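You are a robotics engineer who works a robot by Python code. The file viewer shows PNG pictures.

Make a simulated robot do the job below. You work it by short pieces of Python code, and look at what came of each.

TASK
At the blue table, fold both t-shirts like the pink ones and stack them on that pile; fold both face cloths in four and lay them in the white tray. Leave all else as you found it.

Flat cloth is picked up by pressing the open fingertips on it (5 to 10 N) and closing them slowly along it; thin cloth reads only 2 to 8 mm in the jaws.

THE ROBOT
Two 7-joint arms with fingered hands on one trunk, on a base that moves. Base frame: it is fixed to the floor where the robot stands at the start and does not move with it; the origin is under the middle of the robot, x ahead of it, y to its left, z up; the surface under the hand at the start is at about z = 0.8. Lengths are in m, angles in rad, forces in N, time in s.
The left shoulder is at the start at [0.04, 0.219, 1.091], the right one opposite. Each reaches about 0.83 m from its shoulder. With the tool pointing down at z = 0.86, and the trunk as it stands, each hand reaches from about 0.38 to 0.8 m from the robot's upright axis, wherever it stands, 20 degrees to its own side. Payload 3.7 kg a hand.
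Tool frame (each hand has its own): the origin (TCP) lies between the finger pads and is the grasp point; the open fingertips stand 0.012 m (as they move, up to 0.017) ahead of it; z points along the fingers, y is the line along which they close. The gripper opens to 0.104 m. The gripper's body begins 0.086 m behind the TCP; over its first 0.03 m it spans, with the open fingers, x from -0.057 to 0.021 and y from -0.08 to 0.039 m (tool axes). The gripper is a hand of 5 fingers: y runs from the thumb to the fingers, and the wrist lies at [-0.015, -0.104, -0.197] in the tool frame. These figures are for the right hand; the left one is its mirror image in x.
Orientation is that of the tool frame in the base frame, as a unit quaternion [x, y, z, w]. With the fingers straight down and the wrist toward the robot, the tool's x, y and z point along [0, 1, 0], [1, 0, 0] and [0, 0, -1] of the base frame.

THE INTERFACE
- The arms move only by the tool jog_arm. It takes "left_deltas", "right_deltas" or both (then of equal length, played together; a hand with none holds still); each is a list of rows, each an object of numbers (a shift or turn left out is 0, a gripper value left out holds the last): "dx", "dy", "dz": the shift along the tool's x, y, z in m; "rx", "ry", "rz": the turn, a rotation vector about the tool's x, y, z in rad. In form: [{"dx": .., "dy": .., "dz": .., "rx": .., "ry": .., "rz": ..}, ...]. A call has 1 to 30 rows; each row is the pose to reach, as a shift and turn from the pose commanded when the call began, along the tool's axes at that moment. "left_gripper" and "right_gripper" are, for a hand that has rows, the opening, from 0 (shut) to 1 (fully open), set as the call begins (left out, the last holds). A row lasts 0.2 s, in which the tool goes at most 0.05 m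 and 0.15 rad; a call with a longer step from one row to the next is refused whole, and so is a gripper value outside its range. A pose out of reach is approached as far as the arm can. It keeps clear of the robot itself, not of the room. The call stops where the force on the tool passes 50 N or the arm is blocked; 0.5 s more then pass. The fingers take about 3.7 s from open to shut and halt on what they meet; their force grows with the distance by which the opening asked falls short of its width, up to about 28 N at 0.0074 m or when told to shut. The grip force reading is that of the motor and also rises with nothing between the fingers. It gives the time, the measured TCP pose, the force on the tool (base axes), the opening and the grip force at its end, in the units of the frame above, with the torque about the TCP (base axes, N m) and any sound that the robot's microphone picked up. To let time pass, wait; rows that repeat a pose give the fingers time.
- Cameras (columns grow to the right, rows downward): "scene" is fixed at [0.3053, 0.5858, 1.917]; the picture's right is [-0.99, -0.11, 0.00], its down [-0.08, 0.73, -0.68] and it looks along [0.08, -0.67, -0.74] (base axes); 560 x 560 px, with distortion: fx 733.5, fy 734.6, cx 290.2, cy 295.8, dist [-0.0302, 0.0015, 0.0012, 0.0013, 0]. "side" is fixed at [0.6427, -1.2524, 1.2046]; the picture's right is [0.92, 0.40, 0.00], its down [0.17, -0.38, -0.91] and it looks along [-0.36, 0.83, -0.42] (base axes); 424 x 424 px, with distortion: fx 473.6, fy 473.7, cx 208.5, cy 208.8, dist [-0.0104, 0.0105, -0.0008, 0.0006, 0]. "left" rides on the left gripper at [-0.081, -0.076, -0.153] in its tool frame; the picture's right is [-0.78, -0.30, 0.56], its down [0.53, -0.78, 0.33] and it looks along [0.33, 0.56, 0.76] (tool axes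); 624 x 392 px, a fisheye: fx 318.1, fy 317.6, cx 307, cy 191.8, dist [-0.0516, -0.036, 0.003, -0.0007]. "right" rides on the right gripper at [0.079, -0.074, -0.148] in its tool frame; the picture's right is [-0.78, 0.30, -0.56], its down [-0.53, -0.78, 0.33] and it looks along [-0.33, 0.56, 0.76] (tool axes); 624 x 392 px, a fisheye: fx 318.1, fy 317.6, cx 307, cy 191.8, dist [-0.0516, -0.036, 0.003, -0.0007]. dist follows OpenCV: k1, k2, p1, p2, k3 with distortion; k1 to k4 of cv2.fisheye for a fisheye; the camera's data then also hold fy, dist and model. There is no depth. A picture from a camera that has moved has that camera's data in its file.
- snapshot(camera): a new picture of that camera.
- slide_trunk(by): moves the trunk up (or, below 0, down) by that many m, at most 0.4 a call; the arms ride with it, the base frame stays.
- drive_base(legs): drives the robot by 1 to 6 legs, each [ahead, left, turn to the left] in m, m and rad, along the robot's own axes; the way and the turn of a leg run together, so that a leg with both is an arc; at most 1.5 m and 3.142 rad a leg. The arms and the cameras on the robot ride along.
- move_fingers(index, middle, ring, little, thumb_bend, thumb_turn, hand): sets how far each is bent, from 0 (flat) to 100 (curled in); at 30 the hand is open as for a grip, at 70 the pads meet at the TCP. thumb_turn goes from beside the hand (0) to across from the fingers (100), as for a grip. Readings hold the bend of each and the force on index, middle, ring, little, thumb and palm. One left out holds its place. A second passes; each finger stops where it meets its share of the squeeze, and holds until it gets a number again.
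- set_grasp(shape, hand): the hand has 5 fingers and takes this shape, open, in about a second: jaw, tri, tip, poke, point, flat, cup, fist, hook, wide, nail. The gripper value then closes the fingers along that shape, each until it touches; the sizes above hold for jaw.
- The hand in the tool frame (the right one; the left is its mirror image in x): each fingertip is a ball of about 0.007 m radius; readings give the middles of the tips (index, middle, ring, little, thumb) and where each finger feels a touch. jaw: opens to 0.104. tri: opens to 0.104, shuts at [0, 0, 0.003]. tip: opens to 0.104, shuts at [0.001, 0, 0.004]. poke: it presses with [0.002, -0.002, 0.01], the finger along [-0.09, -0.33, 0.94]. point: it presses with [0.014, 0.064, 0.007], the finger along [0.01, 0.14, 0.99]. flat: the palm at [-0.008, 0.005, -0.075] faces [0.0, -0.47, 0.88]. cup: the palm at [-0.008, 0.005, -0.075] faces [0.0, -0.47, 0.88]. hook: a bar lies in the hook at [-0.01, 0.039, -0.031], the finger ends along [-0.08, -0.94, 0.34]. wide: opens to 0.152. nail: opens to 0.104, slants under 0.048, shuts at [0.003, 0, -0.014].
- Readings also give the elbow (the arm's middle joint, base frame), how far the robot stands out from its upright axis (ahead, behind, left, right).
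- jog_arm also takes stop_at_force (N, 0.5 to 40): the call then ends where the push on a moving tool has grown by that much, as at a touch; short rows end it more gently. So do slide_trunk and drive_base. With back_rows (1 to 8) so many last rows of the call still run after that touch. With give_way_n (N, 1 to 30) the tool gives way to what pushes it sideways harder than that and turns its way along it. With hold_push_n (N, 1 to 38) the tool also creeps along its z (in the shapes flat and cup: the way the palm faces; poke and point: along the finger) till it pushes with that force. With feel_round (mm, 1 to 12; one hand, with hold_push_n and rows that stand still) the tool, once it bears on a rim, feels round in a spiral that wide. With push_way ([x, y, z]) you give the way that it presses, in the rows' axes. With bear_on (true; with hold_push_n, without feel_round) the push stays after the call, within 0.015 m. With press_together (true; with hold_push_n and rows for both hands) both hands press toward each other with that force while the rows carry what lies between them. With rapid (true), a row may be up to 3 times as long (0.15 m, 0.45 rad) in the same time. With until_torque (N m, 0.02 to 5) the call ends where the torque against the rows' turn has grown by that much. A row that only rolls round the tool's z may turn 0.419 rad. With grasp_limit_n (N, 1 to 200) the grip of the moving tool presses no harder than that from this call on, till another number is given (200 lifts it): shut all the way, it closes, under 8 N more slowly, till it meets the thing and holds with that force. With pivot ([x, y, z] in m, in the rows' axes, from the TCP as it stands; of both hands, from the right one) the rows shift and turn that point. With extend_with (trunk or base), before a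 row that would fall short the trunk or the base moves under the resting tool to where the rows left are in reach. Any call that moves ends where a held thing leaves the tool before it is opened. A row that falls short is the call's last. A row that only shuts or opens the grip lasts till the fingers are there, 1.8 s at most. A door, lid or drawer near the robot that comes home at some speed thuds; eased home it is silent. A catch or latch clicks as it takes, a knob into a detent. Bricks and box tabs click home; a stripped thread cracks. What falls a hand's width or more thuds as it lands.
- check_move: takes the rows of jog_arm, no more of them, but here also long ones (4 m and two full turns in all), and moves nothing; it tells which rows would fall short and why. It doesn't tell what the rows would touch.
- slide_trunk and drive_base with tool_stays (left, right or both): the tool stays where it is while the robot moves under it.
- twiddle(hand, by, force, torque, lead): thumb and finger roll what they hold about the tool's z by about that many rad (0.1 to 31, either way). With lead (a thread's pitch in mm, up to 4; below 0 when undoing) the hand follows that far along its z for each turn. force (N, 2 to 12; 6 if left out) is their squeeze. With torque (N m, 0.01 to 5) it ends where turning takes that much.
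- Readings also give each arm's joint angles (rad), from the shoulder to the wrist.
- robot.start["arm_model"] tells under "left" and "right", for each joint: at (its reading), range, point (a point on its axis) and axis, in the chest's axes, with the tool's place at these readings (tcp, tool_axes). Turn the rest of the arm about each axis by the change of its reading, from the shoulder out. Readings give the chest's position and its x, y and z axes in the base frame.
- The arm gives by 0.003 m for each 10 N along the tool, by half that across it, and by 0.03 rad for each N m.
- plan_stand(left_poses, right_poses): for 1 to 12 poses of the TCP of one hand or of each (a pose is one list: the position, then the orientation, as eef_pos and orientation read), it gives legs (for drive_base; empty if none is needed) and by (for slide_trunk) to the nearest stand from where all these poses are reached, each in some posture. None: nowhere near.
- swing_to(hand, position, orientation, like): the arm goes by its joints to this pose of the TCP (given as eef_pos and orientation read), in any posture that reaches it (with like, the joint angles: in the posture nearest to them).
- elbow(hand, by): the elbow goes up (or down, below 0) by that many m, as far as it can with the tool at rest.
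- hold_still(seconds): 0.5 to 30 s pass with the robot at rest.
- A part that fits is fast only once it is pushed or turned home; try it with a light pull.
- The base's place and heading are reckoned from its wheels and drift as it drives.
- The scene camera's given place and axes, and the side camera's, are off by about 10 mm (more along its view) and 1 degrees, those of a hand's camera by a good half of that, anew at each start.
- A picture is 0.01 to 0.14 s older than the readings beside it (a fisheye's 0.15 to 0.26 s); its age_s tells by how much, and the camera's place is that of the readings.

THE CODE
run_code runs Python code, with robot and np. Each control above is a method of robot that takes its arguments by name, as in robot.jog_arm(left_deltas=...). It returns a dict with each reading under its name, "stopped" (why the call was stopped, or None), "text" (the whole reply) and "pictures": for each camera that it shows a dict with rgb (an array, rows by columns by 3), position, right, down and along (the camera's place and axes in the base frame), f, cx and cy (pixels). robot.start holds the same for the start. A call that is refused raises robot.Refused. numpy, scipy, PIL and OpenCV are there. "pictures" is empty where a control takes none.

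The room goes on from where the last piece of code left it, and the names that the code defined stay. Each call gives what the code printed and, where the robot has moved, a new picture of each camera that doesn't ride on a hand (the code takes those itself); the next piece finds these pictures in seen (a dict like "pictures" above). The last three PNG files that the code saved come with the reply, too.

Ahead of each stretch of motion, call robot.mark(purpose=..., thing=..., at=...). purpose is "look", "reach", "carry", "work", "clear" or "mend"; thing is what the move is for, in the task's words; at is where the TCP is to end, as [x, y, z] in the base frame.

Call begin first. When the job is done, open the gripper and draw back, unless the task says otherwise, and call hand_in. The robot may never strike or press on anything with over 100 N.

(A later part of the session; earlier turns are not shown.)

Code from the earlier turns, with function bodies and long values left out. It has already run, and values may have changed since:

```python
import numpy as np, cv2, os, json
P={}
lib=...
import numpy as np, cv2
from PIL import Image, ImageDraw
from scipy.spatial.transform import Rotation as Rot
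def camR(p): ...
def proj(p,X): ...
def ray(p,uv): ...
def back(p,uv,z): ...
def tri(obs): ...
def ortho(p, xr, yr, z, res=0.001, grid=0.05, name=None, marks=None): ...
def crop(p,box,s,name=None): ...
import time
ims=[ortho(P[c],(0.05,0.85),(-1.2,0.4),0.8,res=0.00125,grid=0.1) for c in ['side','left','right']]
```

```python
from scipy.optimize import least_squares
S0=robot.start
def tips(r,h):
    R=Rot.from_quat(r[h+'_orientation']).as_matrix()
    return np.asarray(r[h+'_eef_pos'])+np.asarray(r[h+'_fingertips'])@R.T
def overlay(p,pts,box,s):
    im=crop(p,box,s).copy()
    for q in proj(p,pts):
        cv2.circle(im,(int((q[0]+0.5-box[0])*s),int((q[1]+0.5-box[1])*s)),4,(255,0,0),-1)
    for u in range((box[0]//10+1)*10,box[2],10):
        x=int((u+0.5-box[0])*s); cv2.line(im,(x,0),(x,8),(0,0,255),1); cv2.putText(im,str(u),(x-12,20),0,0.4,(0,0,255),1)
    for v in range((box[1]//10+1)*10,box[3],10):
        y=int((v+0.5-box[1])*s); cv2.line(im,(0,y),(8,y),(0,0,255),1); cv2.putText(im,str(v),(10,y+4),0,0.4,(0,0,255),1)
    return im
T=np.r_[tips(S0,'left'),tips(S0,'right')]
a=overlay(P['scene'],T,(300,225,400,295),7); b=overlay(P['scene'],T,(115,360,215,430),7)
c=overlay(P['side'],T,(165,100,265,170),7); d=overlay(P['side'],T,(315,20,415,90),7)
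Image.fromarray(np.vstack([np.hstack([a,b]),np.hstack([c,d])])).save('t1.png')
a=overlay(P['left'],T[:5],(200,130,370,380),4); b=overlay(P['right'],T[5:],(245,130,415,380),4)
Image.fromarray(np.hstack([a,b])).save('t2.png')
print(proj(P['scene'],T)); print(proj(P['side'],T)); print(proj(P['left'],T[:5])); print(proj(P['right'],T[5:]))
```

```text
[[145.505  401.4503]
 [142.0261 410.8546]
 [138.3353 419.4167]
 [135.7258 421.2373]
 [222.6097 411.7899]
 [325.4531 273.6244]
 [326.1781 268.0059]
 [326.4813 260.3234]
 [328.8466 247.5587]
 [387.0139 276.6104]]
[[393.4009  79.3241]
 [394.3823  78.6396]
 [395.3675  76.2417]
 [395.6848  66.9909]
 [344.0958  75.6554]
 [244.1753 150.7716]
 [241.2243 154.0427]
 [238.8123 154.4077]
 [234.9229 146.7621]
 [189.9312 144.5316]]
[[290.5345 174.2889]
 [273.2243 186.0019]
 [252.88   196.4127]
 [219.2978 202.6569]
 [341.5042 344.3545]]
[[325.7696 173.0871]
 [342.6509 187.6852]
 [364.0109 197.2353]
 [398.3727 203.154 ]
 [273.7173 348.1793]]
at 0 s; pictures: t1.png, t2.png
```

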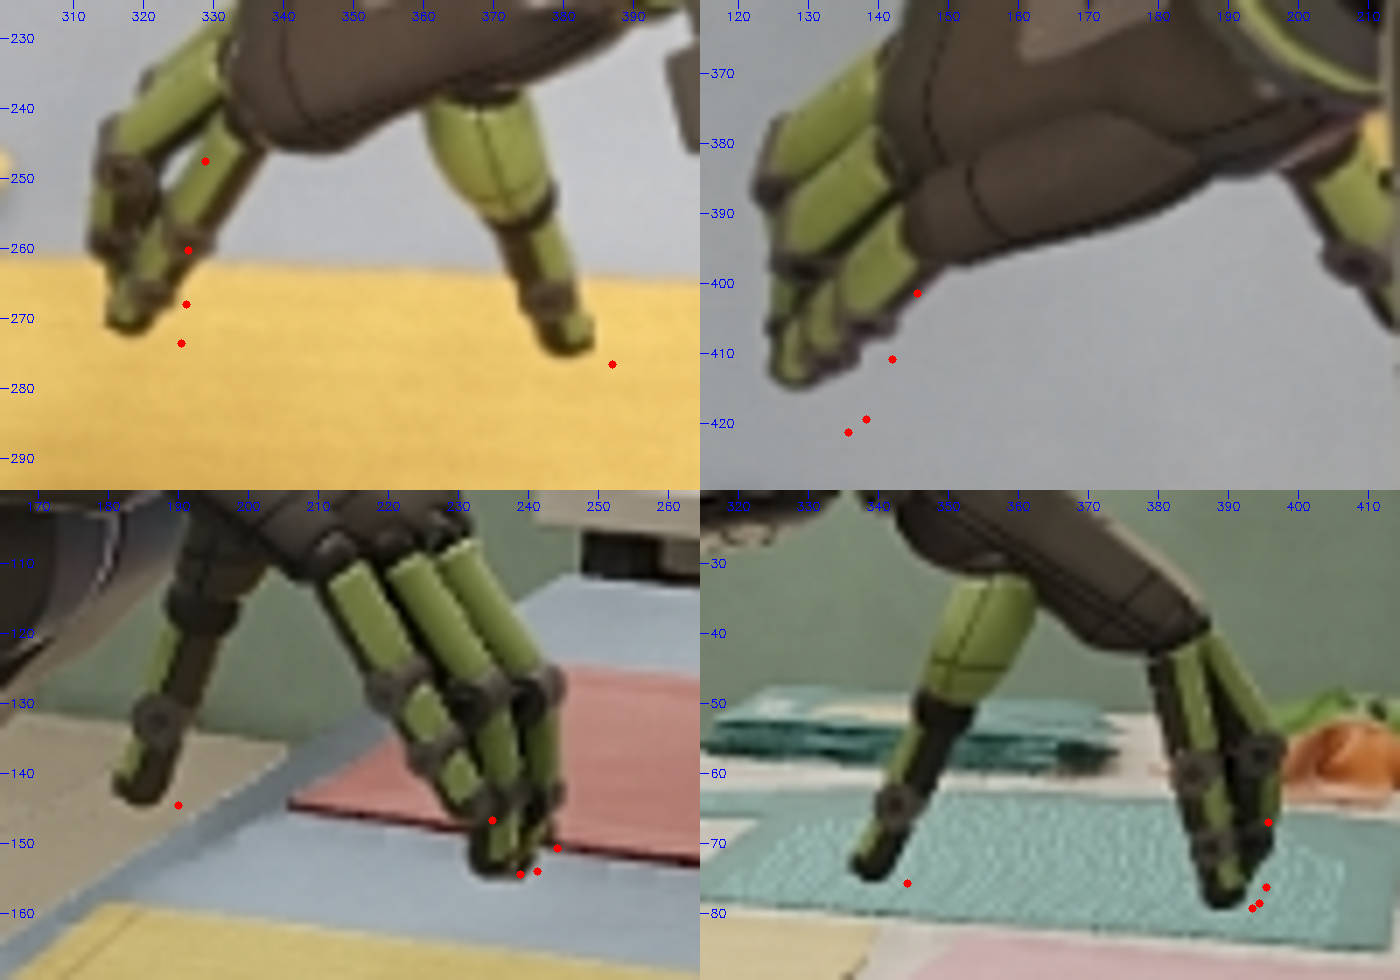

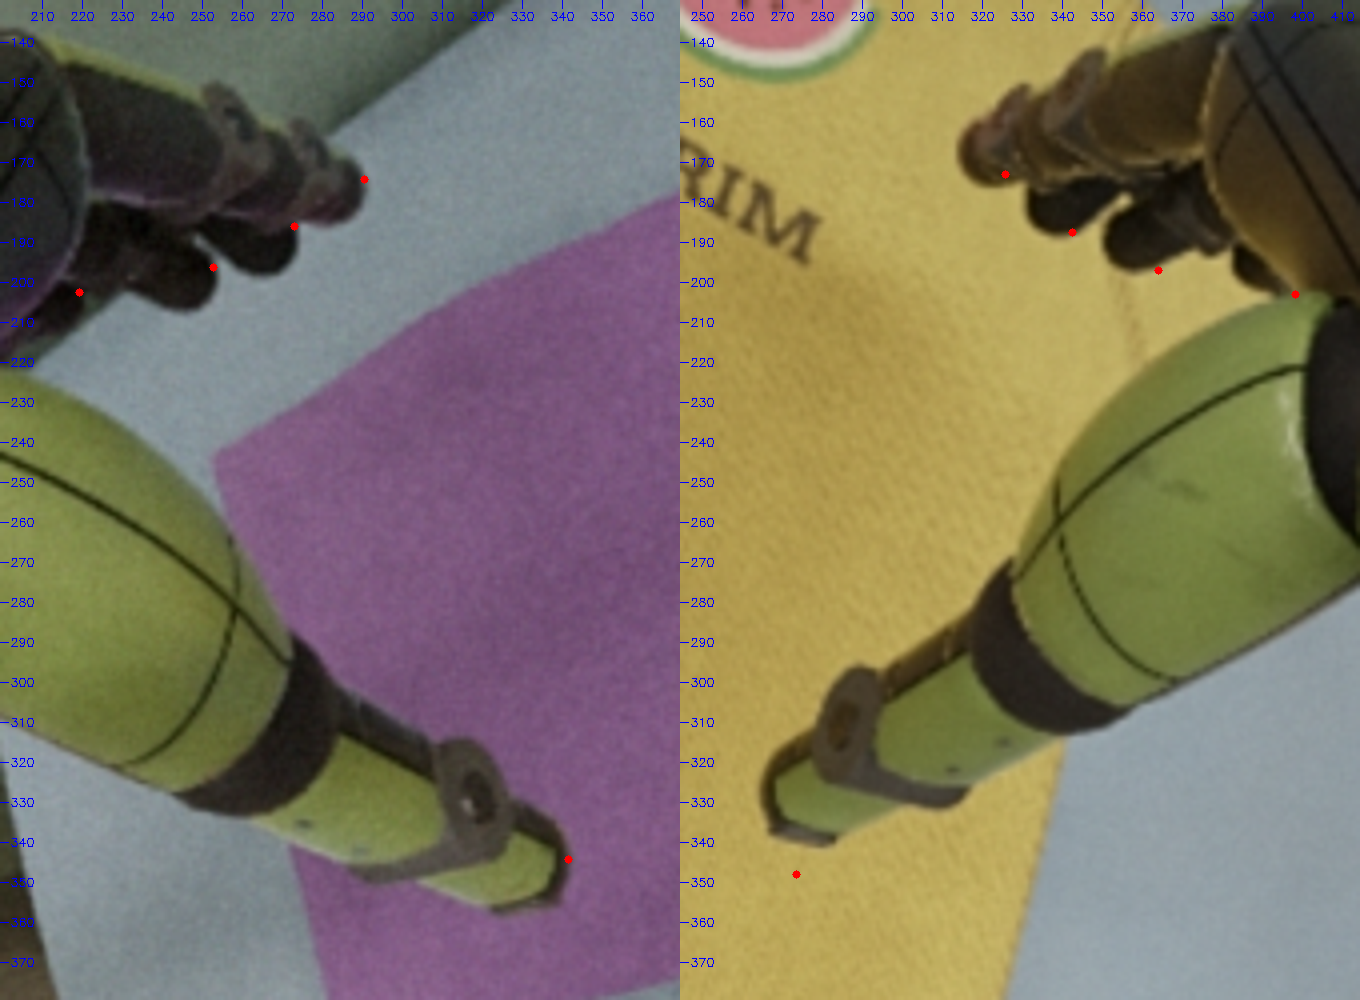

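```python
def o2uv(c,px,top,left=0.4,res=0.00125,z=0.8):
    return proj(P[c],np.array([top-px[1]*res,left-px[0]*res,z]))
F={'scene':dict(YhL=(497,568),YhR=(763,549),YsLl=(455,372),YsRl=(782,349),YsRu=(825,272),YcR=(649,196),YmR=(650,294),WsLu=(846,270),WsLl=(888,347),WcL=(1024,194),WmL=(1021,292),WmR=(1097,298),Pfr=(381,124),Rnr=(390,557)),
'side':dict(YhL=(467,603),YhR=(738,579),YsLl=(414,400),YsLu=(367,331),YsRl=(751,373),YsRu=(798,294),YcL=(535,224),YcR=(626,217),YmL=(547,324),YmR=(623,317),WsLu=(820,293),WsLl=(858,371),WcL=(998,213),WmL=(995,315),WmR=(1070,321),Pfr=(347,148),Pnr=(328,352),Pnl=(120,339),Rfr=(350,381),Rnr=(350,592)),
'left':dict(Pfr=(357,134),Pnr=(343,337),Pnl=(142,319),Rfr=(364,365),YsLu=(383,312),YsLl=(435,382),YcL=(538,210),YcR=(627,203),YmL=(558,307)),
'right':dict(YhL=(498,566),YsLu=(404,311),YsLl=(453,378),YcL=(554,213),YcR=(638,207),YmL=(568,306),YmR=(637,301),Pnr=(366,336),Rfr=(387,362))}
OBS=[(c,k,o2uv(c,v,0.85)) for c in F for k,v in F[c].items()]
names=sorted({o[1] for o in OBS})
nomR=np.array([[0.006,0.059,0.003],[-0.011,0.059,0.004],[-0.028,0.06,0],[-0.043,0.057,-0.019],[0,-0.06,0.002]])
nom={'right':nomR,'left':nomR*[-1,1,1]}
TO=[('scene','right',0,(318.2,269)),('scene','right',4,(380.5,271.5)),('scene','left',3,(127.8,411.3)),
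('side','right',4,(184.3,141.2)),('side','right',2,(234.5,151.5)),('side','left',4,(339,72.7)),('side','left',0,(389,76.5)),
('left','left',0,(282,176.5)),('left','left',1,(265,189.5)),('left','left',2,(245,198.5)),('left','left',4,(330.5,345)),
('right','right',0,(322.5,167.5)),('right','right',1,(339.5,180)),('right','right',2,(358.5,188.5)),('right','right',4,(275.5,328.5))]
def corr(p,d):
    q=dict(p); R=camR(p); R2=Rot.from_rotvec(d[3:6]).as_matrix()@R
    q['position']=np.asarray(p['position'])+d[:3]@R; q['right'],q['down'],q['along']=R2; return q
cams=['scene','side','left','right']
def unpack(x):
    D={c:x[6*i:6*i+6] for i,c in enumerate(cams)}; H={'left':x[24:27],'right':x[27:30]}
    return D,H,x[30],{n:x[31+2*i:33+2*i] for i,n in enumerate(names)}
def resid(x,verbose=False):
    D,H,z,pts=unpack(x); r=[]
    Q={c:corr(P[c],D[c]) for c in cams}
    for h in H: Q[h]['position']=Q[h]['position']+H[h]
    for c,k,uv in OBS:
        e=(proj(Q[c],np.r_[pts[k],z])-uv); r+=list(e/(0.7 if c in('scene','side') else 1.0))
        if verbose and np.abs(e).max()>1: print(c,k,e)
    for c,h,i,uv in TO:
        X=np.asarray(S0[h+'_eef_pos'])+H[h]+Rot.from_quat(S0[h+'_orientation']).apply(nom[h][i])
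        e=proj(Q[c],X)-uv; r+=list(e/(0.8 if c in('scene','side') else 3.0))
        if verbose: print(c,h,i,e)
    for c in cams:
        s=1 if c in('scene','side') else 0.55
        r+=list(D[c][:3]/(np.array([0.007,0.007,0.012])*s))+list(D[c][3:]/(0.012*s))
    for h in H: r+=list(H[h]/0.0025)
    r.append((z-0.803)/0.02)
    return np.array(r)
x0=np.zeros(31+2*len(names)); x0[30]=0.8
for i,n in enumerate(names):
    c,k,uv=[o for o in OBS if o[1]==n][0]; x0[31+2*i:33+2*i]=back(P[c],uv,0.8)[0,:2]
sol=least_squares(resid,x0,loss='soft_l1',f_scale=2,x_scale=0.01)
resid(sol.x,True); D,H,zc,pts=unpack(sol.x); print(D,H,zc); print(pts)
```

```text
scene YcR [-0.464 -1.126]
side YsLl [-0.7886  1.0356]
side YcR [-0.1864 -1.0479]
scene right 0 [ 0.0511 -0.1801]
scene right 4 [0.1998 0.5258]
scene left 3 [0.6205 0.0659]
side right 4 [ 0.2873 -0.2174]
side right 2 [-0.1757 -0.1607]
side left 4 [0.2315 0.0283]
side left 0 [0.3479 0.3895]
left left 0 [-0.5868 -0.8836]
left left 1 [-0.325  -0.2767]
left left 2 [-0.7151  0.2866]
left left 4 [-0.2143 -0.1047]
right right 0 [1.0389 0.7327]
right right 1 [0.3414 1.2417]
right right 2 [1.1342 1.894 ]
right right 4 [ 0.7732 -0.6664]
{'scene': array([ 0.0074, -0.0001, -0.0052,  0.0086, -0.0035,  0.0066]), 'side': array([ 0.0044,  0.0006,  0.0034,  0.0057, -0.0074,  0.0033]), 'left': array([ 0.0055, -0.0012, -0.004 , -0.0042, -0.0055, -0.0023]), 'right': array([ 0.0008,  0.0032, -0.0211,  0.0042,  0.0043, -0.0042])} {'left': array([-0.0002, -0.0023,  0.0003]), 'right': array([ 0.0006,  0.0018, -0.0004])} 0.8040076303321672
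{'Pfr': array([ 0.677 , -0.0586]), 'Pnl': array([0.4487, 0.2087]), 'Pnr': array([ 0.4265, -0.039 ]), 'Rfr': array([ 0.3919, -0.0652]), 'Rnr': array([ 0.1397, -0.0739]), 'WcL': array([ 0.5927, -0.8513]), 'WmL': array([ 0.4686, -0.8482]), 'WmR': array([ 0.4607, -0.9398]), 'WsLl': array([ 0.4017, -0.6831]), 'WsLu': array([ 0.4966, -0.6341]), 'YcL': array([ 0.5824, -0.2842]), 'YcR': array([ 0.5897, -0.3933]), 'YhL': array([ 0.125 , -0.2093]), 'YhR': array([ 0.1506, -0.5364]), 'YmL': array([ 0.462 , -0.3038]), 'YmR': array([ 0.4678, -0.3926]), 'YsLl': array([ 0.3702, -0.1525]), 'YsLu': array([ 0.4565, -0.0891]), 'YsRl': array([ 0.3998, -0.5537]), 'YsRu': array([ 0.4951, -0.6077])}
at 0 s; pictures: none, as the robot has not moved
```

```python
CAL=D
def snap(c):
    return corr(robot.snapshot(camera=c)['pictures'][c],CAL[c])
def avgsnap(c,n=4):
    ps=[robot.snapshot(camera=c)['pictures'][c] for i in range(n)]
    q=corr(ps[0],CAL[c]); q['rgb']=np.mean([p['rgb'].astype(float) for p in ps],0).round().astype(np.uint8); return q
Q0={c:avgsnap(c) for c in cams}
ortho(Q0['scene'],(0.08,0.82),(-1.65,-0.55),0.804,res=0.0008,grid=0.05,name='a.png')
ortho(Q0['scene'],(0.08,0.48),(-1.5,-1.1),0.835,res=0.0005,grid=0.05,name='b.png')
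crop(Q0['side'],(200,250,330,424),7,'c.png');
```

```text
at 0 s; pictures: a.png, b.png, c.png
```

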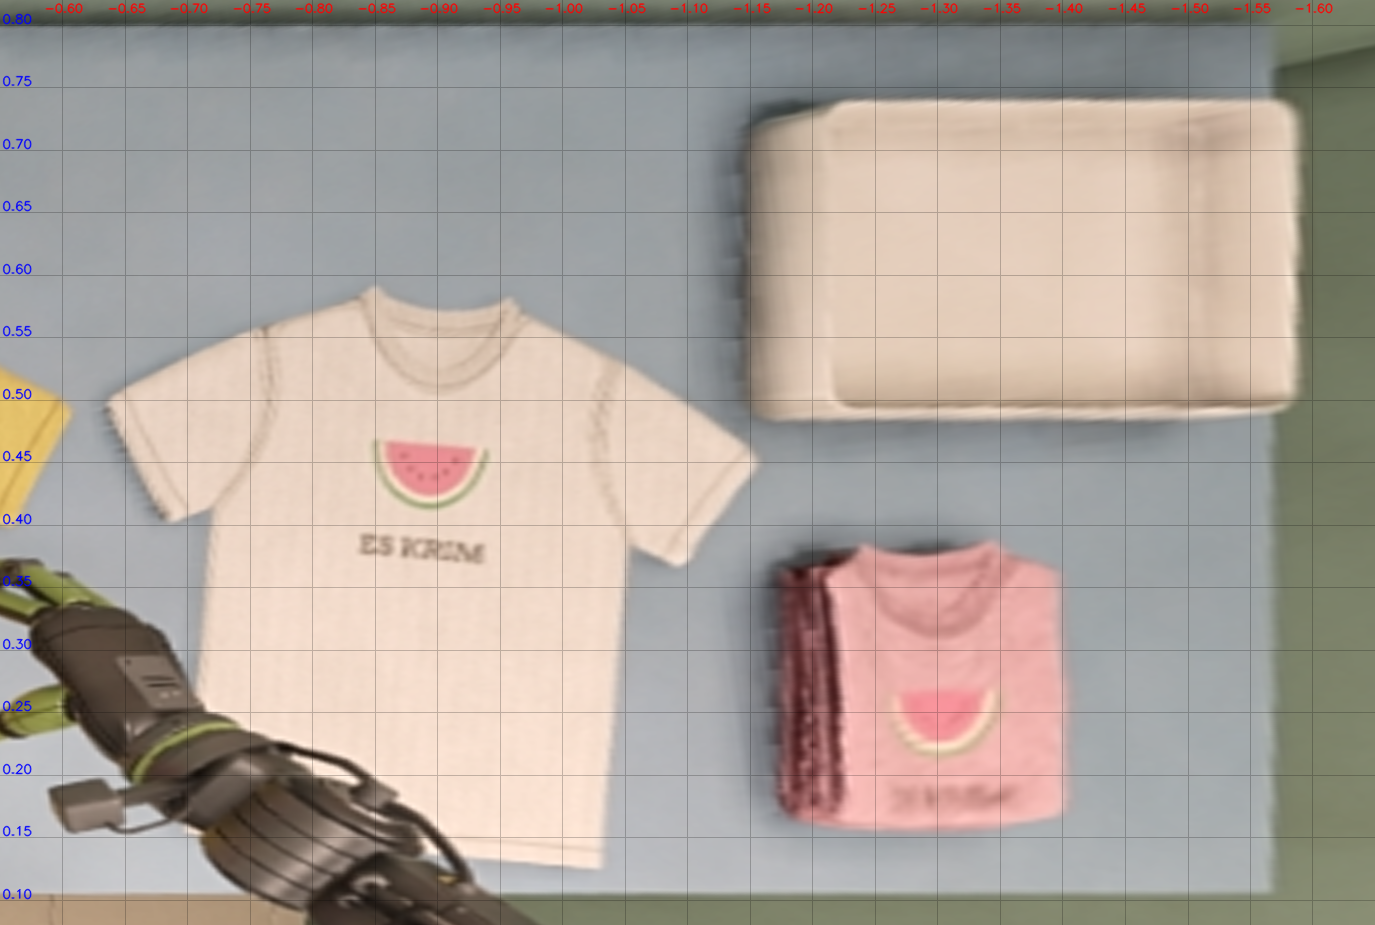

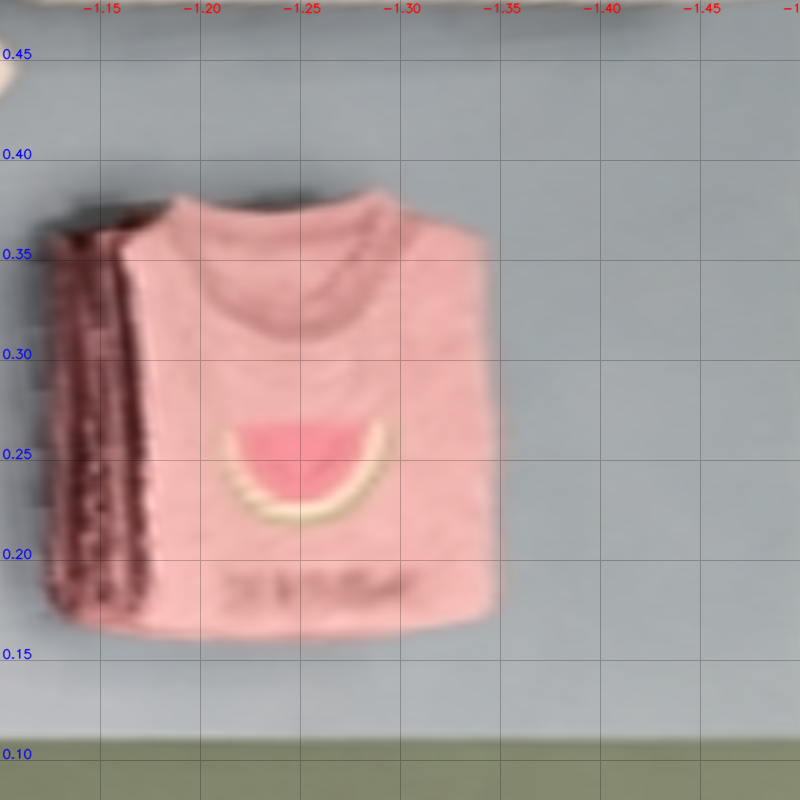

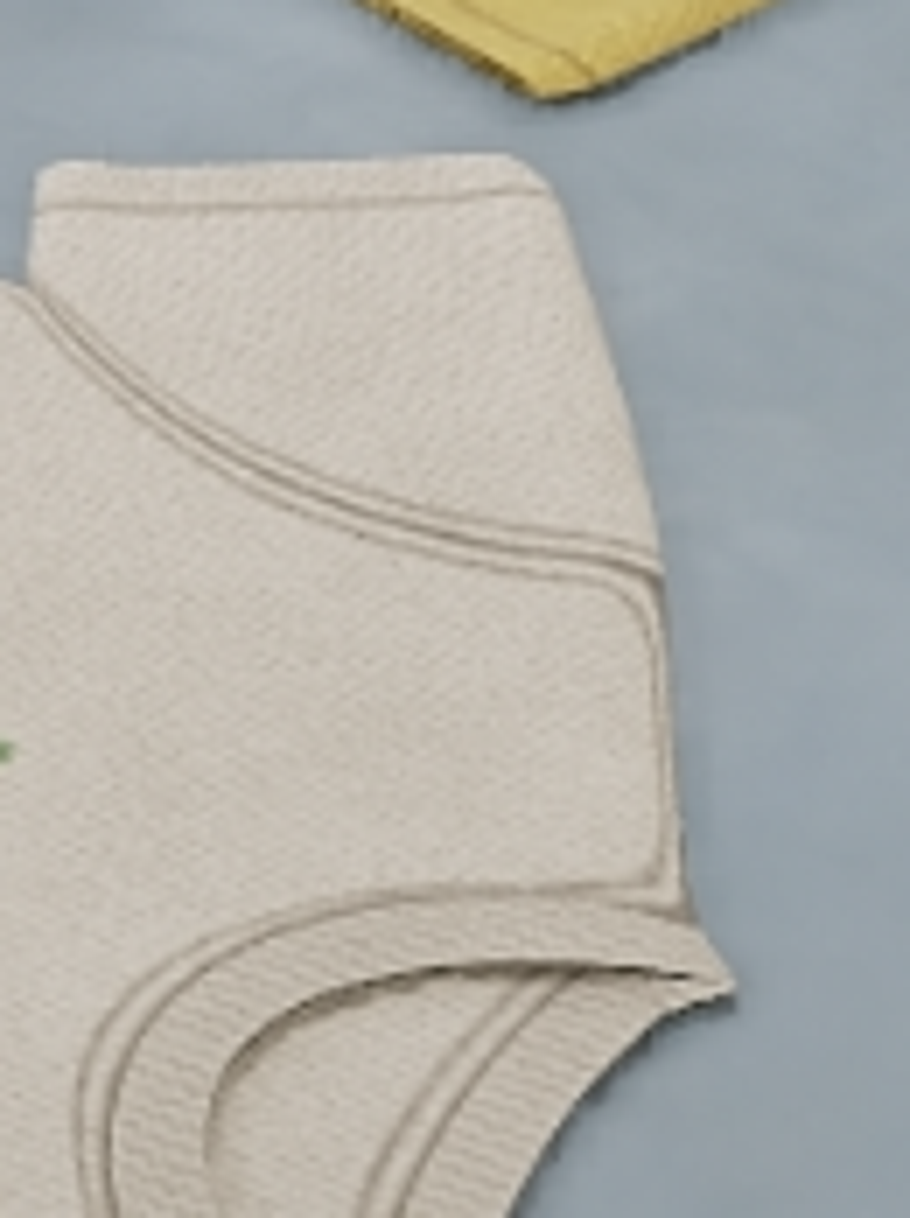

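```python
lib2=r'''
AM=robot.start['arm_model']
def fk(h,q,full=False):
    m=AM[h]; R=np.eye(3); t=np.zeros(3); pts=[]; axs=[]
    for i in range(7):
        p=np.array(m['point'][i]); a=np.array(m['axis'][i]); a/=np.linalg.norm(a)
        pts.append(R@p+t); axs.append(R@a)
        Ri=Rot.from_rotvec(a*(q[i]-m['at'][i])).as_matrix()
        t=R@(p-Ri@p)+t; R=R@Ri
    pos=R@np.array(m['tcp'])+t; Rt=R@np.array(m['tool_axes']).T
    return (pos,Rt,np.array(pts),np.array(axs)) if full else (pos,Rt)
def ik(h,pos,Rt,q0,it=60):
    q=np.array(q0,float); rg=np.array(AM[h]['range'])
    for k in range(it):
        p,R,pts,axs=fk(h,q,True)
        e=np.r_[pos-p,0.25*Rot.from_matrix(Rt@R.T).as_rotvec()]
        if np.linalg.norm(e)<3e-4: break
        J=np.vstack([np.cross(axs,p-pts).T,0.25*axs.T])
        dq=J.T@np.linalg.solve(J@J.T+4e-4*np.eye(6),e); n=np.abs(dq).max()
        if n>0.3: dq*=0.3/n
        q=np.clip(q+dq,rg[:,0]+0.03,rg[:,1]-0.03)
    return q,np.linalg.norm(e)
R0=np.array([[0,1,0],[1,0,0],[0,0,-1.]]).T
def Rz(a): return Rot.from_rotvec([0,0,a]).as_matrix()
def ori(yaw,pitch=0,roll=0):
    # degrees; yaw about base z, pitch about tool x, roll about tool y
    return Rz(np.radians(yaw))@R0@Rot.from_rotvec([np.radians(pitch),0,0]).as_matrix()@Rot.from_rotvec([0,np.radians(roll),0]).as_matrix()
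def pose(r,h): return np.array(r[h+'_eef_pos'],float),Rot.from_quat(r[h+'_orientation']).as_matrix()
def rows_from(p0,Rr,poses):
    out=[]
    for p,R in poses:
        d=Rr.T@(np.asarray(p)-p0); v=Rot.from_matrix(Rr.T@R).as_rotvec()
        out.append(dict(dx=float(d[0]),dy=float(d[1]),dz=float(d[2]),rx=float(v[0]),ry=float(v[1]),rz=float(v[2])))
    return out
'''
open('/workdir/lib2.py','w').write(lib2); exec(lib2)
for h in ['left','right']:
    print(fk(h,S0[h+'_joint angles']))
    rg=np.array(AM[h]['range']); ds=[]
    for e in [0.04,0.3,0.6,1,1.5,2,2.3,2.51]:
        q=np.array(AM[h]['at']); q[3]=e; _,_,pts,_=fk(h,q,True); ds.append(np.linalg.norm(pts[5]-pts[1]))
    print(np.array(ds))
class Shirt:
    def __init__(s,hem,col):
        s.o=np.array(hem); d=np.array(col)-s.o; s.L=np.linalg.norm(d); s.u=d/s.L; s.v=np.array([-s.u[1],s.u[0]]); s.ang=np.degrees(np.arctan2(s.u[1],s.u[0]))
    def p(s,u,v,z): return np.r_[s.o+u*s.u+v*s.v,z]
    def uv(s,p): d=np.asarray(p)[...,:2]-s.o; return np.stack([d@s.u,d@s.v],-1)
Y=Shirt((0.1378,-0.3729),(0.586,-0.3388))
print(Y.L,Y.ang,{k:Y.uv(v) for k,v in pts.items()} if isinstance(pts,dict) else '')
FP=unpack(sol.x)[3]
for k in FP:
    if k[0]=='Y': print(k,Y.uv(FP[k]))
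# the room behind the robot
print(back(Q0['side'],[(0,64),(118,43),(71,122),(129,126)],0.78), back(Q0['side'],[(71,122),(0,145),(130,130)],0.0))
```

```text
(array([ 0.5302,  0.0019, -0.0751]), array([[-0.0087,  1.    ,  0.0039],
       [ 1.    ,  0.0087, -0.0013],
       [-0.0015,  0.0039, -1.    ]]))
[0.6107 0.6091 0.5946 0.5546 0.4738 0.3638 0.2865 0.2286]
(array([ 0.2889, -0.3969, -0.1706]), array([[ 0.0039,  1.    ,  0.003 ],
       [ 1.    , -0.0038, -0.0094],
       [-0.0094,  0.003 , -1.    ]]))
[0.6106 0.6091 0.5946 0.5546 0.4738 0.3638 0.2865 0.2286]
0.4494953281181017 4.350801648237447 
YcL [0.45   0.0547]
YcR [ 0.4491 -0.0546]
YhL [-0.0004  0.1641]
YhR [ 0.0003 -0.164 ]
YmL [0.3285 0.0443]
YmR [ 0.3275 -0.0446]
YsLl [0.2485 0.2021]
YsLu [0.3393 0.2588]
YsRl [ 0.2475 -0.2002]
YsRu [ 0.3384 -0.2612]
[[-1.6542  0.9641  0.78  ]
 [-1.6677  2.2703  0.78  ]
 [-0.4161  0.0421  0.78  ]
 [-0.2068  0.0795  0.78  ]] [[-2.3755  2.423   0.    ]
 [-2.4442  1.5735  0.    ]
 [-1.6973  2.4132  0.    ]]
at 0 s; pictures: none, as the robot has not moved
```

```python
def segd(a,b,c,d,n=8):
    A=np.linspace(a,b,n); B=np.linspace(c,d,n); return np.linalg.norm(A[:,None]-B[None],axis=2).min()
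def boxd(pt,lo=np.array([-0.13,-0.15,-0.25]),hi=np.array([0.10,0.15,0.12])):
    return np.linalg.norm(np.maximum(0,np.maximum(lo-pt,pt-hi)),axis=-1)
camoff={'right':np.array([0.079,-0.074,-0.148]),'left':np.array([-0.081,-0.076,-0.153])}
def tochest(p,R,st):
    bx,by,th,cz=st; M=Rz(-np.radians(th)); return M@(np.asarray(p)-[bx,by,cz]),M@R
rng=np.random.default_rng(0)
def quality(h,q):
    rg=np.array(AM[h]['range']); m=np.minimum(q-rg[:,0],rg[:,1]-q).min()
    p,R,pts,_=fk(h,q,True)
    cl=min(boxd(np.linspace(pts[3],pts[5],6)).min()-0.045,boxd(p+R@camoff[h])-0.03,boxd(p)-0.06)
    return m,cl,pts[3]
def best_ik(h,p,R,n=14):
    rg=np.array(AM[h]['range']); out=[]
    for i in range(n):
        q0=np.array(AM[h]['at']) if i==0 else rng.uniform(rg[:,0],rg[:,1])*0.8
        q,e=ik(h,p,R,q0,40)
        if e<1e-3:
            m,cl,el=quality(h,q); out.append((min(m,cl*5),m,cl,q,el))
    out.sort(key=lambda o:-o[0]); return out
t=time.time()
for (bx,dy,th,cz,yl,yr) in [(-0.08,-0.1,0,1.09,-90,90),(-0.10,0,-20,1.09,-90,90),(-0.12,0.08,-30,1.09,-90,90),(-0.12,0.0,-30,1.15,-90,90),(-0.15,0.15,-45,1.09,-90,-90),(-0.15,0.3,-50,1.09,-90,-90),(-0.14,0,-20,1.09,-60,60),(-0.16,0,0,1.09,-45,45)]:
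    st=(bx,-0.373+dy,th,cz); print(st,yl,yr)
    for h,u,yaw in [('left',0.39,yl),('right',0.02,yr)]:
        s=''
        for v,z in [(-0.0875,0.815),(0.0625,0.965),(0.0875,0.815),(-0.0625,0.965)]:
            p,R=tochest(Y.p(u,v,z),ori(yaw+Y.ang),st); o=best_ik(h,p,R,8)
            s+=(' m%.2f c%.3f |'%(o[0][1],o[0][2]) if o else ' none |')
        print('  ',h,s)
print(time.time()-t)
```

```text
(-0.08, -0.473, 0, 1.09) -90 90
   left  m0.53 c0.217 | m0.51 c0.261 | m0.31 c0.227 | m0.55 c0.237 |
   right  m0.17 c0.041 | m0.17 c0.030 | m0.29 c0.028 | m0.20 c0.039 |
(-0.1, -0.373, -20, 1.09) -90 90
   left  m0.68 c0.247 | m0.32 c0.281 | m0.86 c0.300 | m0.51 c0.264 |
   right  m0.40 c0.106 | m0.33 c0.044 | m0.24 c0.034 | m0.40 c0.096 |
(-0.12, -0.293, -30, 1.09) -90 90
   left  m0.64 c0.237 | m0.38 c0.289 | m0.71 c0.311 | m0.64 c0.274 |
   right  m0.55 c0.170 | m0.26 c0.084 | m0.37 c0.073 | m0.03 c0.155 |
(-0.12, -0.373, -30, 1.15) -90 90
   left  m0.89 c0.262 | m0.61 c0.315 | m0.69 c0.288 | m0.56 c0.280 |
   right  m0.36 c0.120 | m0.15 c0.051 | m0.26 c0.037 | m0.37 c0.115 |
(-0.15, -0.223, -45, 1.09) -90 -90
   left  m0.91 c0.282 | m0.45 c0.299 | m0.50 c0.233 | m0.47 c0.296 |
   right  m0.03 c0.155 | none | none | m0.21 c0.134 |
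(-0.15, -0.07300000000000001, -50, 1.09) -90 -90
   left  none | m0.83 c0.305 | m0.75 c0.280 | m0.42 c0.256 |
   right  m0.45 c0.216 | m0.03 c0.137 | m0.03 c0.117 | m0.33 c0.154 |
(-0.14, -0.373, -20, 1.09) -60 60
   left  m0.04 c0.266 | m0.41 c0.273 | m0.38 c0.248 | m0.37 c0.234 |
   right  m0.35 c0.099 | m0.23 c0.037 | m0.32 c0.027 | m0.04 c0.089 |
(-0.16, -0.373, 0, 1.09) -45 45
   left  none | m0.65 c0.238 | m0.49 c0.199 | m0.10 c0.197 |
   right  m0.06 c0.086 | m0.26 c0.075 | m0.32 c0.073 | m0.07 c0.084 |
4.238091707229614
at 0 s; pictures: none, as the robot has not moved
```

```python
print('wall',back(Q0['scene'],[(445,191),(500,196)],0.0))
def as_if(p,R,st,now=(0.0013,-0.0019,0.0),dz=0):
    bx,by,th=st; M=Rz(np.radians(now[2]-th))
    return M@(np.asarray(p)-[bx,by,dz])+[now[0],now[1],0],M@R
def sidekeys(S,u,yaw):
    R=ori(yaw+S.ang); w=0.0875
    return [(S.p(u,v,z),R) for v,z in [(-w,0.87),(-w,0.812),(-w+0.075,0.887),(-w+0.15,0.962),(-w+0.075,0.887),(-w+0.03,0.82),(-w+0.03,0.88),(w,0.87),(w,0.812),(w-0.15,0.962),(w-0.03,0.82),(w-0.03,0.88)]]
for st in [(-0.11,-0.38,20),(-0.12,-0.42,25),(-0.10,-0.40,20),(-0.13,-0.42,30)]:
    kw={}
    for h,u,yaw in [('left',0.02,-90),('right',0.39,90)]:
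        kw[h+'_deltas']=rows_from(*pose(S0,h),[as_if(p,R,st) for p,R in sidekeys(Y,u,yaw)])
    r=robot.check_move(**kw); print(st,r['text'])
print(r.keys())
```

```text
wall [[-0.0737 -1.785   0.    ]
 [-0.2948 -1.7819  0.    ]]
(-0.11, -0.38, 20) left hand would fall short: row 3, 4, 5, 6, 7, 8, 9, 10, 11, 12 (row 3: joint 7 at its end (1 is at the shoulder); short by 0.066 m and 0.0 rad; another posture of the arm reaches the last pose; with extend_with the robot looks for a place from which the rows are in reach)
left fingertips at the last pose, as now bent (base frame): [[0.249, -0.084, 0.878], [0.265, -0.089, 0.877], [0.282, -0.095, 0.881], [0.297, -0.096, 0.9], [0.287, 0.027, 0.879]]
right fingertips at the last pose, as now bent (base frame): [[0.637, -0.071, 0.878], [0.653, -0.075, 0.877], [0.67, -0.079, 0.881], [0.684, -0.085, 0.901], [0.611, -0.185, 0.879]]
(-0.12, -0.42, 25) left hand would fall short: row 1, 2, 3, 4, 5, 6, 7, 8, 9, 10, 11, 12 (row 1: joint 7 at its end (1 is at the shoulder); short by 0.038 m and 0.209 rad; another posture of the arm reaches the last pose; with extend_with the robot looks for a place from which the rows are in reach)
left fingertips at the last pose, as now bent (base frame): [[0.267, -0.073, 0.878], [0.283, -0.08, 0.877], [0.298, -0.087, 0.881], [0.313, -0.089, 0.9], [0.314, 0.034, 0.879]]
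right fingertips at the last pose, as now bent (base frame): [[0.654, -0.094, 0.878], [0.67, -0.099, 0.878], [0.686, -0.105, 0.882], [0.699, -0.112, 0.901], [0.618, -0.206, 0.88]]
(-0.1, -0.4, 20) left hand would fall short: row 3, 4, 5, 6, 7, 8, 9, 10, 11, 12 (row 3: joint 7 at its end (1 is at the shoulder); short by 0.058 m and 0.017 rad; another posture of the arm reaches the last pose; with extend_with the robot looks for a place from which the rows are in reach)
left fingertips at the last pose, as now bent (base frame): [[0.247, -0.061, 0.878], [0.263, -0.067, 0.877], [0.279, -0.072, 0.881], [0.294, -0.074, 0.9], [0.284, 0.05, 0.879]]
right fingertips at the last pose, as now bent (base frame): [[0.634, -0.049, 0.878], [0.651, -0.053, 0.877], [0.667, -0.057, 0.881], [0.681, -0.063, 0.9], [0.608, -0.163, 0.879]]
(-0.13, -0.42, 30) left hand would fall short: row 1, 2, 3, 4, 5, 6, 7, 8, 9, 10, 11, 12 (row 1: joint 7 at its end (1 is at the shoulder); short by 0.058 m and 0.332 rad; another posture of the arm reaches the last pose; with extend_with the robot looks for a place from which the rows are in reach)
left fingertips at the last pose, as now bent (base frame): [[0.269, -0.101, 0.878], [0.283, -0.109, 0.877], [0.298, -0.117, 0.881], [0.313, -0.121, 0.9], [0.325, 0.002, 0.879]]
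right fingertips at the last pose, as now bent (base frame): [[0.652, -0.156, 0.878], [0.668, -0.162, 0.878], [0.683, -0.17, 0.882], [0.696, -0.178, 0.901], [0.607, -0.264, 0.88]]
dict_keys(['stopped', 'text', 'left hand would fall short', 'left fingertips at the last pose, as now bent (base frame)', 'right fingertips at the last pose, as now bent (base frame)', 'pictures'])
at 0 s; pictures: scene, side
```

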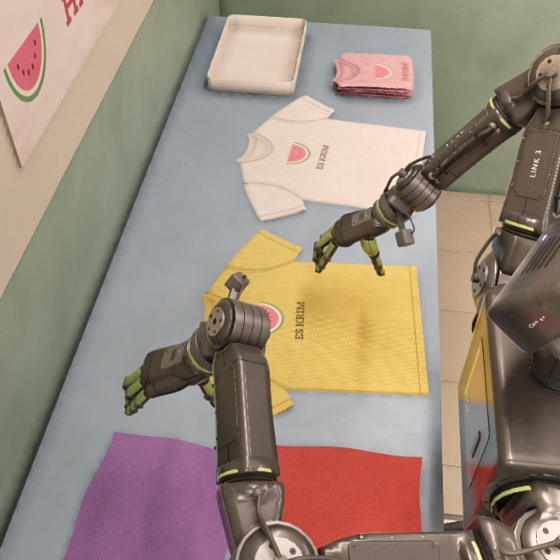

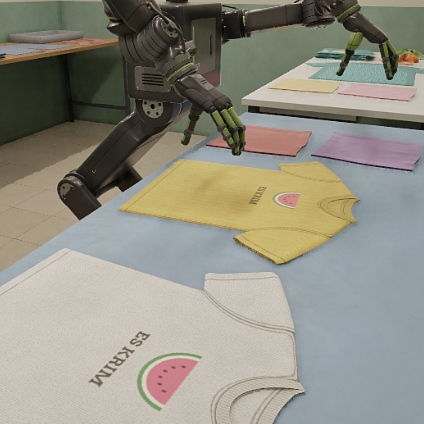

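```python
def brief(r): return [ (k,v) for k,v in r.items() if 'fingertips' not in k and k not in('pictures','text','stopped')]
for st in [(-0.11,-0.37,-20),(-0.12,-0.33,-25),(-0.10,-0.40,-15),(-0.13,-0.33,-30),(-0.08,-0.45,0)]:
    kw={}
    for h,u,yaw in [('right',0.02,90),('left',0.39,-90)]:
        kw[h+'_deltas']=rows_from(*pose(S0,h),[as_if(p,R,st) for p,R in sidekeys(Y,u,yaw)])
    r=robot.check_move(**kw); print(st,brief(r))
for st,cfg in [((-0.11,-0.38,20,1.09),[('left',0.02,-90),('right',0.39,90)]),((-0.11,-0.37,-20,1.09),[('right',0.02,90),('left',0.39,-90)])]:
  for h,u,yaw in cfg:
    for v,z in [(-0.0875,0.815),(0.0625,0.965),(0.0875,0.815),(-0.0625,0.965)]:
        p,R=tochest(Y.p(u,v,z),ori(yaw+Y.ang),st); o=best_ik(h,p,R,20)
        print(st,h,v,z)
        for k in o[:4]: print('    m%.2f c%.3f'%(k[1],k[2]),k[3].round(2),k[4].round(2))
```

```text
rom which the rows are in reach)'), ('right hand would fall short', 'row 1, 2, 3, 4, 5, 6, 7, 8, 9, 10, 11, 12 (row 1: joint 4 at its end (1 is at the shoulder); short by 0.329 m and 1.693 rad; another posture of the arm reaches the last pose; with extend_with the robot looks for a place from which the rows are in reach)')]
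(-0.1, -0.4, -15) [('left hand would fall short', 'row 1, 2, 3, 4, 5, 6, 7, 8, 9, 10, 11, 12 (row 1: joint 7 at its end (1 is at the shoulder); short by 0.082 m and 0.471 rad; another posture of the arm reaches the last pose; with extend_with the robot looks for a place from which the rows are in reach)'), ('right hand would fall short', 'row 1, 2, 3, 4, 5, 6, 7, 8, 9, 10, 11, 12 (row 1: joint 4 at its end (1 is at the shoulder); short by 0.371 m and 1.728 rad; another posture of the arm reaches the last pose; with extend_with the robot looks for a place from which the rows are in reach)')]
(-0.13, -0.33, -30) [('left hand would fall short', 'row 1, 2, 3, 4, 5, 6, 7, 8, 9, 10, 11, 12 (row 1: joint 7 at its end (1 is at the shoulder); short by 0.103 m and 0.349 rad; another posture of the arm reaches the last pose; with extend_with the robot looks for a place from which the rows are in reach)'), ('right hand would fall short', 'row 1, 2, 3, 4, 5, 6, 7, 8, 9, 10, 11, 12 (row 1: joint 4 at its end (1 is at the shoulder); short by 0.361 m and 1.798 rad; another posture of the arm reaches the last pose; with extend_with the robot looks for a place from which the rows are in reach)')]
(-0.08, -0.45, 0) [('left hand would fall short', 'row 1, 2, 3, 4, 5, 6, 7, 8, 9, 10, 11, 12 (row 1: joint 7 at its end (1 is at the shoulder); short by 0.071 m and 0.646 rad; another posture of the arm reaches the last pose; with extend_with the robot looks for a place from which the rows are in reach)'), ('right hand would fall short', 'row 1, 2, 3, 4, 5, 6, 7, 8, 9, 10, 11, 12 (row 1: joint 2, 4 at its end (1 is at the shoulder); short by 0.361 m and 1.501 rad; another posture of the arm reaches the last pose; with extend_with the robot looks for a place from which the rows are in reach)')]
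(-0.11, -0.38, 20, 1.09) left -0.0875 0.815
    m0.38 c0.043 [ 0.86 -0.02 -1.26  1.92  1.05 -1.41 -0.16] [ 0.28  0.2  -0.2 ]
    m0.33 c0.043 [ 0.73 -0.07 -1.15  1.92  0.96 -1.54 -0.24] [ 0.26  0.18 -0.23]
    m0.34 c0.043 [ 0.75 -0.06 -1.17  1.92  0.97 -1.52 -0.23] [ 0.26  0.18 -0.23]
    m0.20 c0.043 [ 0.6  -0.14 -1.05  1.92 -2.28  1.66  2.81] [ 0.22  0.16 -0.25]
(-0.11, -0.38, 20, 1.09) left 0.0625 0.965
    m0.21 c0.084 [ 1.03  0.19 -0.73  2.17  1.53 -1.79 -0.11] [ 0.32  0.27 -0.15]
    m0.09 c0.084 [ 2.68  0.12 -2.47  2.17  0.5   0.53  1.42] [0.19 0.25 0.28]
    m0.06 c0.084 [ 2.71  0.09 -2.5   2.17 -2.55 -0.55 -1.8 ] [0.19 0.24 0.28]
    m0.03 c0.084 [ 0.92  0.05 -0.61  2.17  1.44 -1.98 -0.12] [ 0.3   0.23 -0.18]
(-0.11, -0.38, 20, 1.09) left 0.0875 0.815
    m0.33 c0.091 [ 0.9   0.55 -1.14  2.18  1.37 -1.31 -0.4 ] [ 0.26  0.37 -0.17]
    m0.33 c0.091 [ 0.68  0.43 -0.9   2.18  1.27 -1.55 -0.46] [ 0.23  0.34 -0.22]
    m0.25 c0.091 [ 0.96  0.57 -1.2   2.18 -1.75  1.26  2.75] [ 0.27  0.38 -0.15]
    m0.22 c0.091 [ 1.18  0.62 -1.45  2.18 -1.67  1.05  2.78] [ 0.29  0.39 -0.1 ]
(-0.11, -0.38, 20, 1.09) left -0.0625 0.965
    m0.39 c0.050 [ 1.31 -0.01 -1.11  1.98  1.45 -1.45  0.06] [ 0.35  0.2  -0.07]
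    m0.44 c0.050 [ 1.42  0.04 -1.2   1.98  1.53 -1.32  0.07] [ 0.35  0.21 -0.04]
    m0.20 c0.050 [ 2.7  -0.2  -2.26  1.99 -2.38 -0.47 -1.65] [0.18 0.14 0.27]
    m0.14 c0.050 [ 0.98 -0.23 -0.86  1.99  1.2  -1.86 -0.04] [ 0.3   0.13 -0.16]
(-0.11, -0.38, 20, 1.09) right -0.0875 0.815
    m0.77 c0.276 [ 1.33  0.72 -1.36  0.94 -1.14  1.23  1.92] [ 0.28 -0.41 -0.05]
    m0.75 c0.274 [ 1.3   0.72 -1.29  0.94 -1.19  1.26  1.94] [ 0.28 -0.41 -0.06]
    m0.62 c0.279 [ 1.47  0.73 -1.68  0.94  2.24 -1.13 -1.28] [ 0.29 -0.41 -0.03]
    m0.46 c0.246 [ 1.03  0.56 -0.57  0.94  1.39 -1.54 -1.18] [ 0.28 -0.38 -0.13]
(-0.11, -0.38, 20, 1.09) right 0.0625 0.965
    m0.71 c0.247 [ 1.69  0.39 -1.56  0.78  2.12 -1.29 -0.95] [ 0.34 -0.32  0.04]
    m0.59 c0.245 [ 1.75  0.39 -1.72  0.78  2.27 -1.25 -0.98] [ 0.34 -0.32  0.05]
    m0.55 c0.245 [ 1.76  0.39 -1.76  0.78  2.31 -1.23 -1.  ] [ 0.34 -0.32  0.06]
    m0.44 c0.241 [ 1.44  0.29 -0.8   0.78  1.45 -1.56 -0.89] [ 0.35 -0.3  -0.03]
(-0.11, -0.38, 20, 1.09) right 0.0875 0.815
    m0.66 c0.231 [ 1.29  0.28 -1.12  0.7   1.66 -1.23 -1.04] [ 0.34 -0.29 -0.08]
    m0.63 c0.222 [ 1.21  0.22 -0.82  0.7  -1.76  1.34  2.1 ] [ 0.34 -0.27 -0.1 ]
    m0.59 c0.217 [ 1.18  0.19 -0.68  0.7  -1.89  1.38  2.09] [ 0.33 -0.27 -0.11]
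    m0.59 c0.217 [ 1.18  0.19 -0.67  0.7   1.25 -1.38 -1.05] [ 0.33 -0.27 -0.11]
(-0.11, -0.38, 20, 1.09) right -0.0625 0.965
    m0.59 c0.275 [ 1.63  0.69 -1.41  0.95 -1.09  1.42  2.11] [ 0.3  -0.4   0.02]
    m0.55 c0.275 [ 1.58  0.68 -1.3   0.95 -1.18  1.46  2.13] [ 0.3  -0.4   0.01]
    m0.53 c0.272 [ 1.8   0.68 -1.79  0.95  2.33 -1.3  -1.11] [ 0.29 -0.4   0.06]
    m0.52 c0.274 [ 1.54  0.67 -1.2   0.95 -1.25  1.49  2.15] [ 0.3 -0.4 -0. ]
(-0.11, -0.37, -20, 1.09) right -0.0875 0.815
    m0.44 c0.117 [ 0.75  0.39 -0.93  2.08  1.37 -1.57 -0.62] [ 0.25 -0.32 -0.21]
    m0.44 c0.117 [ 1.15  0.55 -1.38  2.08 -1.57  1.15  2.57] [ 0.3  -0.37 -0.11]
    m0.41 c0.117 [ 0.73  0.37 -0.91  2.08  1.35 -1.59 -0.62] [ 0.25 -0.32 -0.22]
    m0.22 c0.117 [ 0.58  0.24 -0.73  2.08 -1.9   1.79  2.46] [ 0.22 -0.28 -0.25]
(-0.11, -0.37, -20, 1.09) right 0.0625 0.965
    m0.49 c0.055 [ 1.7   0.09 -1.44  1.95  1.82 -1.01 -0.13] [ 0.35 -0.23  0.04]
    m0.49 c0.055 [ 2.03  0.08 -1.71  1.95  2.16 -0.69 -0.32] [ 0.33 -0.22  0.14]
    m0.03 c0.055 [ 0.89 -0.33 -0.8   1.95  1.19 -1.98 -0.19] [ 0.28 -0.1  -0.17]
    m0.03 c0.055 [ 2.54 -0.11 -2.14  1.95 -2.83 -0.47 -1.38] [ 0.22 -0.16  0.25]
(-0.11, -0.37, -20, 1.09) right 0.0875 0.815
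    m0.07 c0.044 [ 2.16 -0.33 -2.27  1.9  -2.62 -0.13 -1.79] [ 0.29 -0.1   0.15]
    m0.08 c0.013 [ 0.35 -0.32 -0.88  1.9   0.68 -1.92 -0.67] [ 0.15 -0.1  -0.27]
    m0.07 c0.010 [ 0.34 -0.33 -0.88  1.9  -2.48  1.92  2.46] [ 0.15 -0.1  -0.27]
    m0.05 c0.044 [ 1.11  0.01 -1.46  1.9  -1.86  1.17  2.95] [ 0.32 -0.2  -0.14]
(-0.11, -0.37, -20, 1.09) right -0.0625 0.965
    m0.44 c0.106 [ 1.54  0.45 -1.29  2.08  1.91 -1.21 -0.38] [ 0.33 -0.34 -0.  ]
    m0.44 c0.106 [ 1.3   0.35 -1.02  2.08  1.76 -1.47 -0.3 ] [ 0.33 -0.31 -0.07]
    m0.32 c0.106 [ 1.13  0.23 -0.84  2.08  1.65 -1.68 -0.28] [ 0.33 -0.28 -0.12]
    m0.32 c0.106 [ 1.13  0.23 -0.84  2.08  1.65 -1.69 -0.28] [ 0.33 -0.28 -0.12]
(-0.11, -0.37, -20, 1.09) left -0.0875 0.815
    m0.84 c0.251 [ 1.25  0.49 -1.13  0.93  1.65 -1.17 -0.86] [ 0.32  0.35 -0.08]
    m0.76 c0.243 [ 1.17  0.45 -0.94  0.93  1.49 -1.25 -0.87] [ 0.31  0.34 -0.1 ]
    m0.67 c0.233 [ 1.11  0.39 -0.74  0.93  1.33 -1.34 -0.88] [ 0.31  0.33 -0.12]
    m0.61 c0.225 [ 1.07  0.35 -0.61  0.93  1.21 -1.4  -0.9 ] [ 0.31  0.32 -0.13]
(-0.11, -0.37, -20, 1.09) left 0.0625 0.965
    m0.67 c0.297 [ 1.65  0.9  -1.46  1.16  2.04 -1.34 -0.9 ] [0.25 0.46 0.02]
    m0.60 c0.296 [ 1.54  0.89 -1.25  1.17  1.92 -1.41 -0.86] [ 0.25  0.45 -0.  ]
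    m0.58 c0.296 [ 1.51  0.88 -1.19  1.17 -1.25  1.43  2.29] [ 0.26  0.45 -0.01]
    m0.13 c0.260 [ 1.14  0.57 -0.26  1.16  1.22 -1.88 -0.86] [ 0.29  0.39 -0.09]
(-0.11, -0.37, -20, 1.09) left 0.0875 0.815
    m0.82 c0.296 [ 1.22  0.93 -1.23  1.17 -1.23  1.18  2.08] [ 0.23  0.46 -0.06]
    m0.66 c0.282 [ 1.01  0.85 -0.82  1.17  1.66 -1.34 -1.03] [ 0.23  0.45 -0.11]
    m0.61 c0.276 [ 0.96  0.81 -0.7   1.17  1.58 -1.4  -1.02] [ 0.23  0.44 -0.12]
    m0.58 c0.273 [ 0.94  0.8  -0.65  1.17  1.55 -1.42 -1.02] [ 0.23  0.44 -0.12]
(-0.11, -0.37, -20, 1.09) left -0.0625 0.965
    m0.50 c0.262 [ 1.86  0.57 -1.92  1.    2.36 -1.1  -0.89] [0.31 0.38 0.07]
    m0.48 c0.260 [ 1.38  0.49 -0.83  1.   -1.65  1.53  2.41] [ 0.32  0.36 -0.04]
    m0.46 c0.255 [ 1.94  0.54 -2.11  1.   -0.6   1.05  2.18] [0.3  0.37 0.09]
    m0.42 c0.255 [ 1.34  0.45 -0.7   1.    1.39 -1.59 -0.74] [ 0.33  0.35 -0.05]
at 0 s; pictures: scene, side
```

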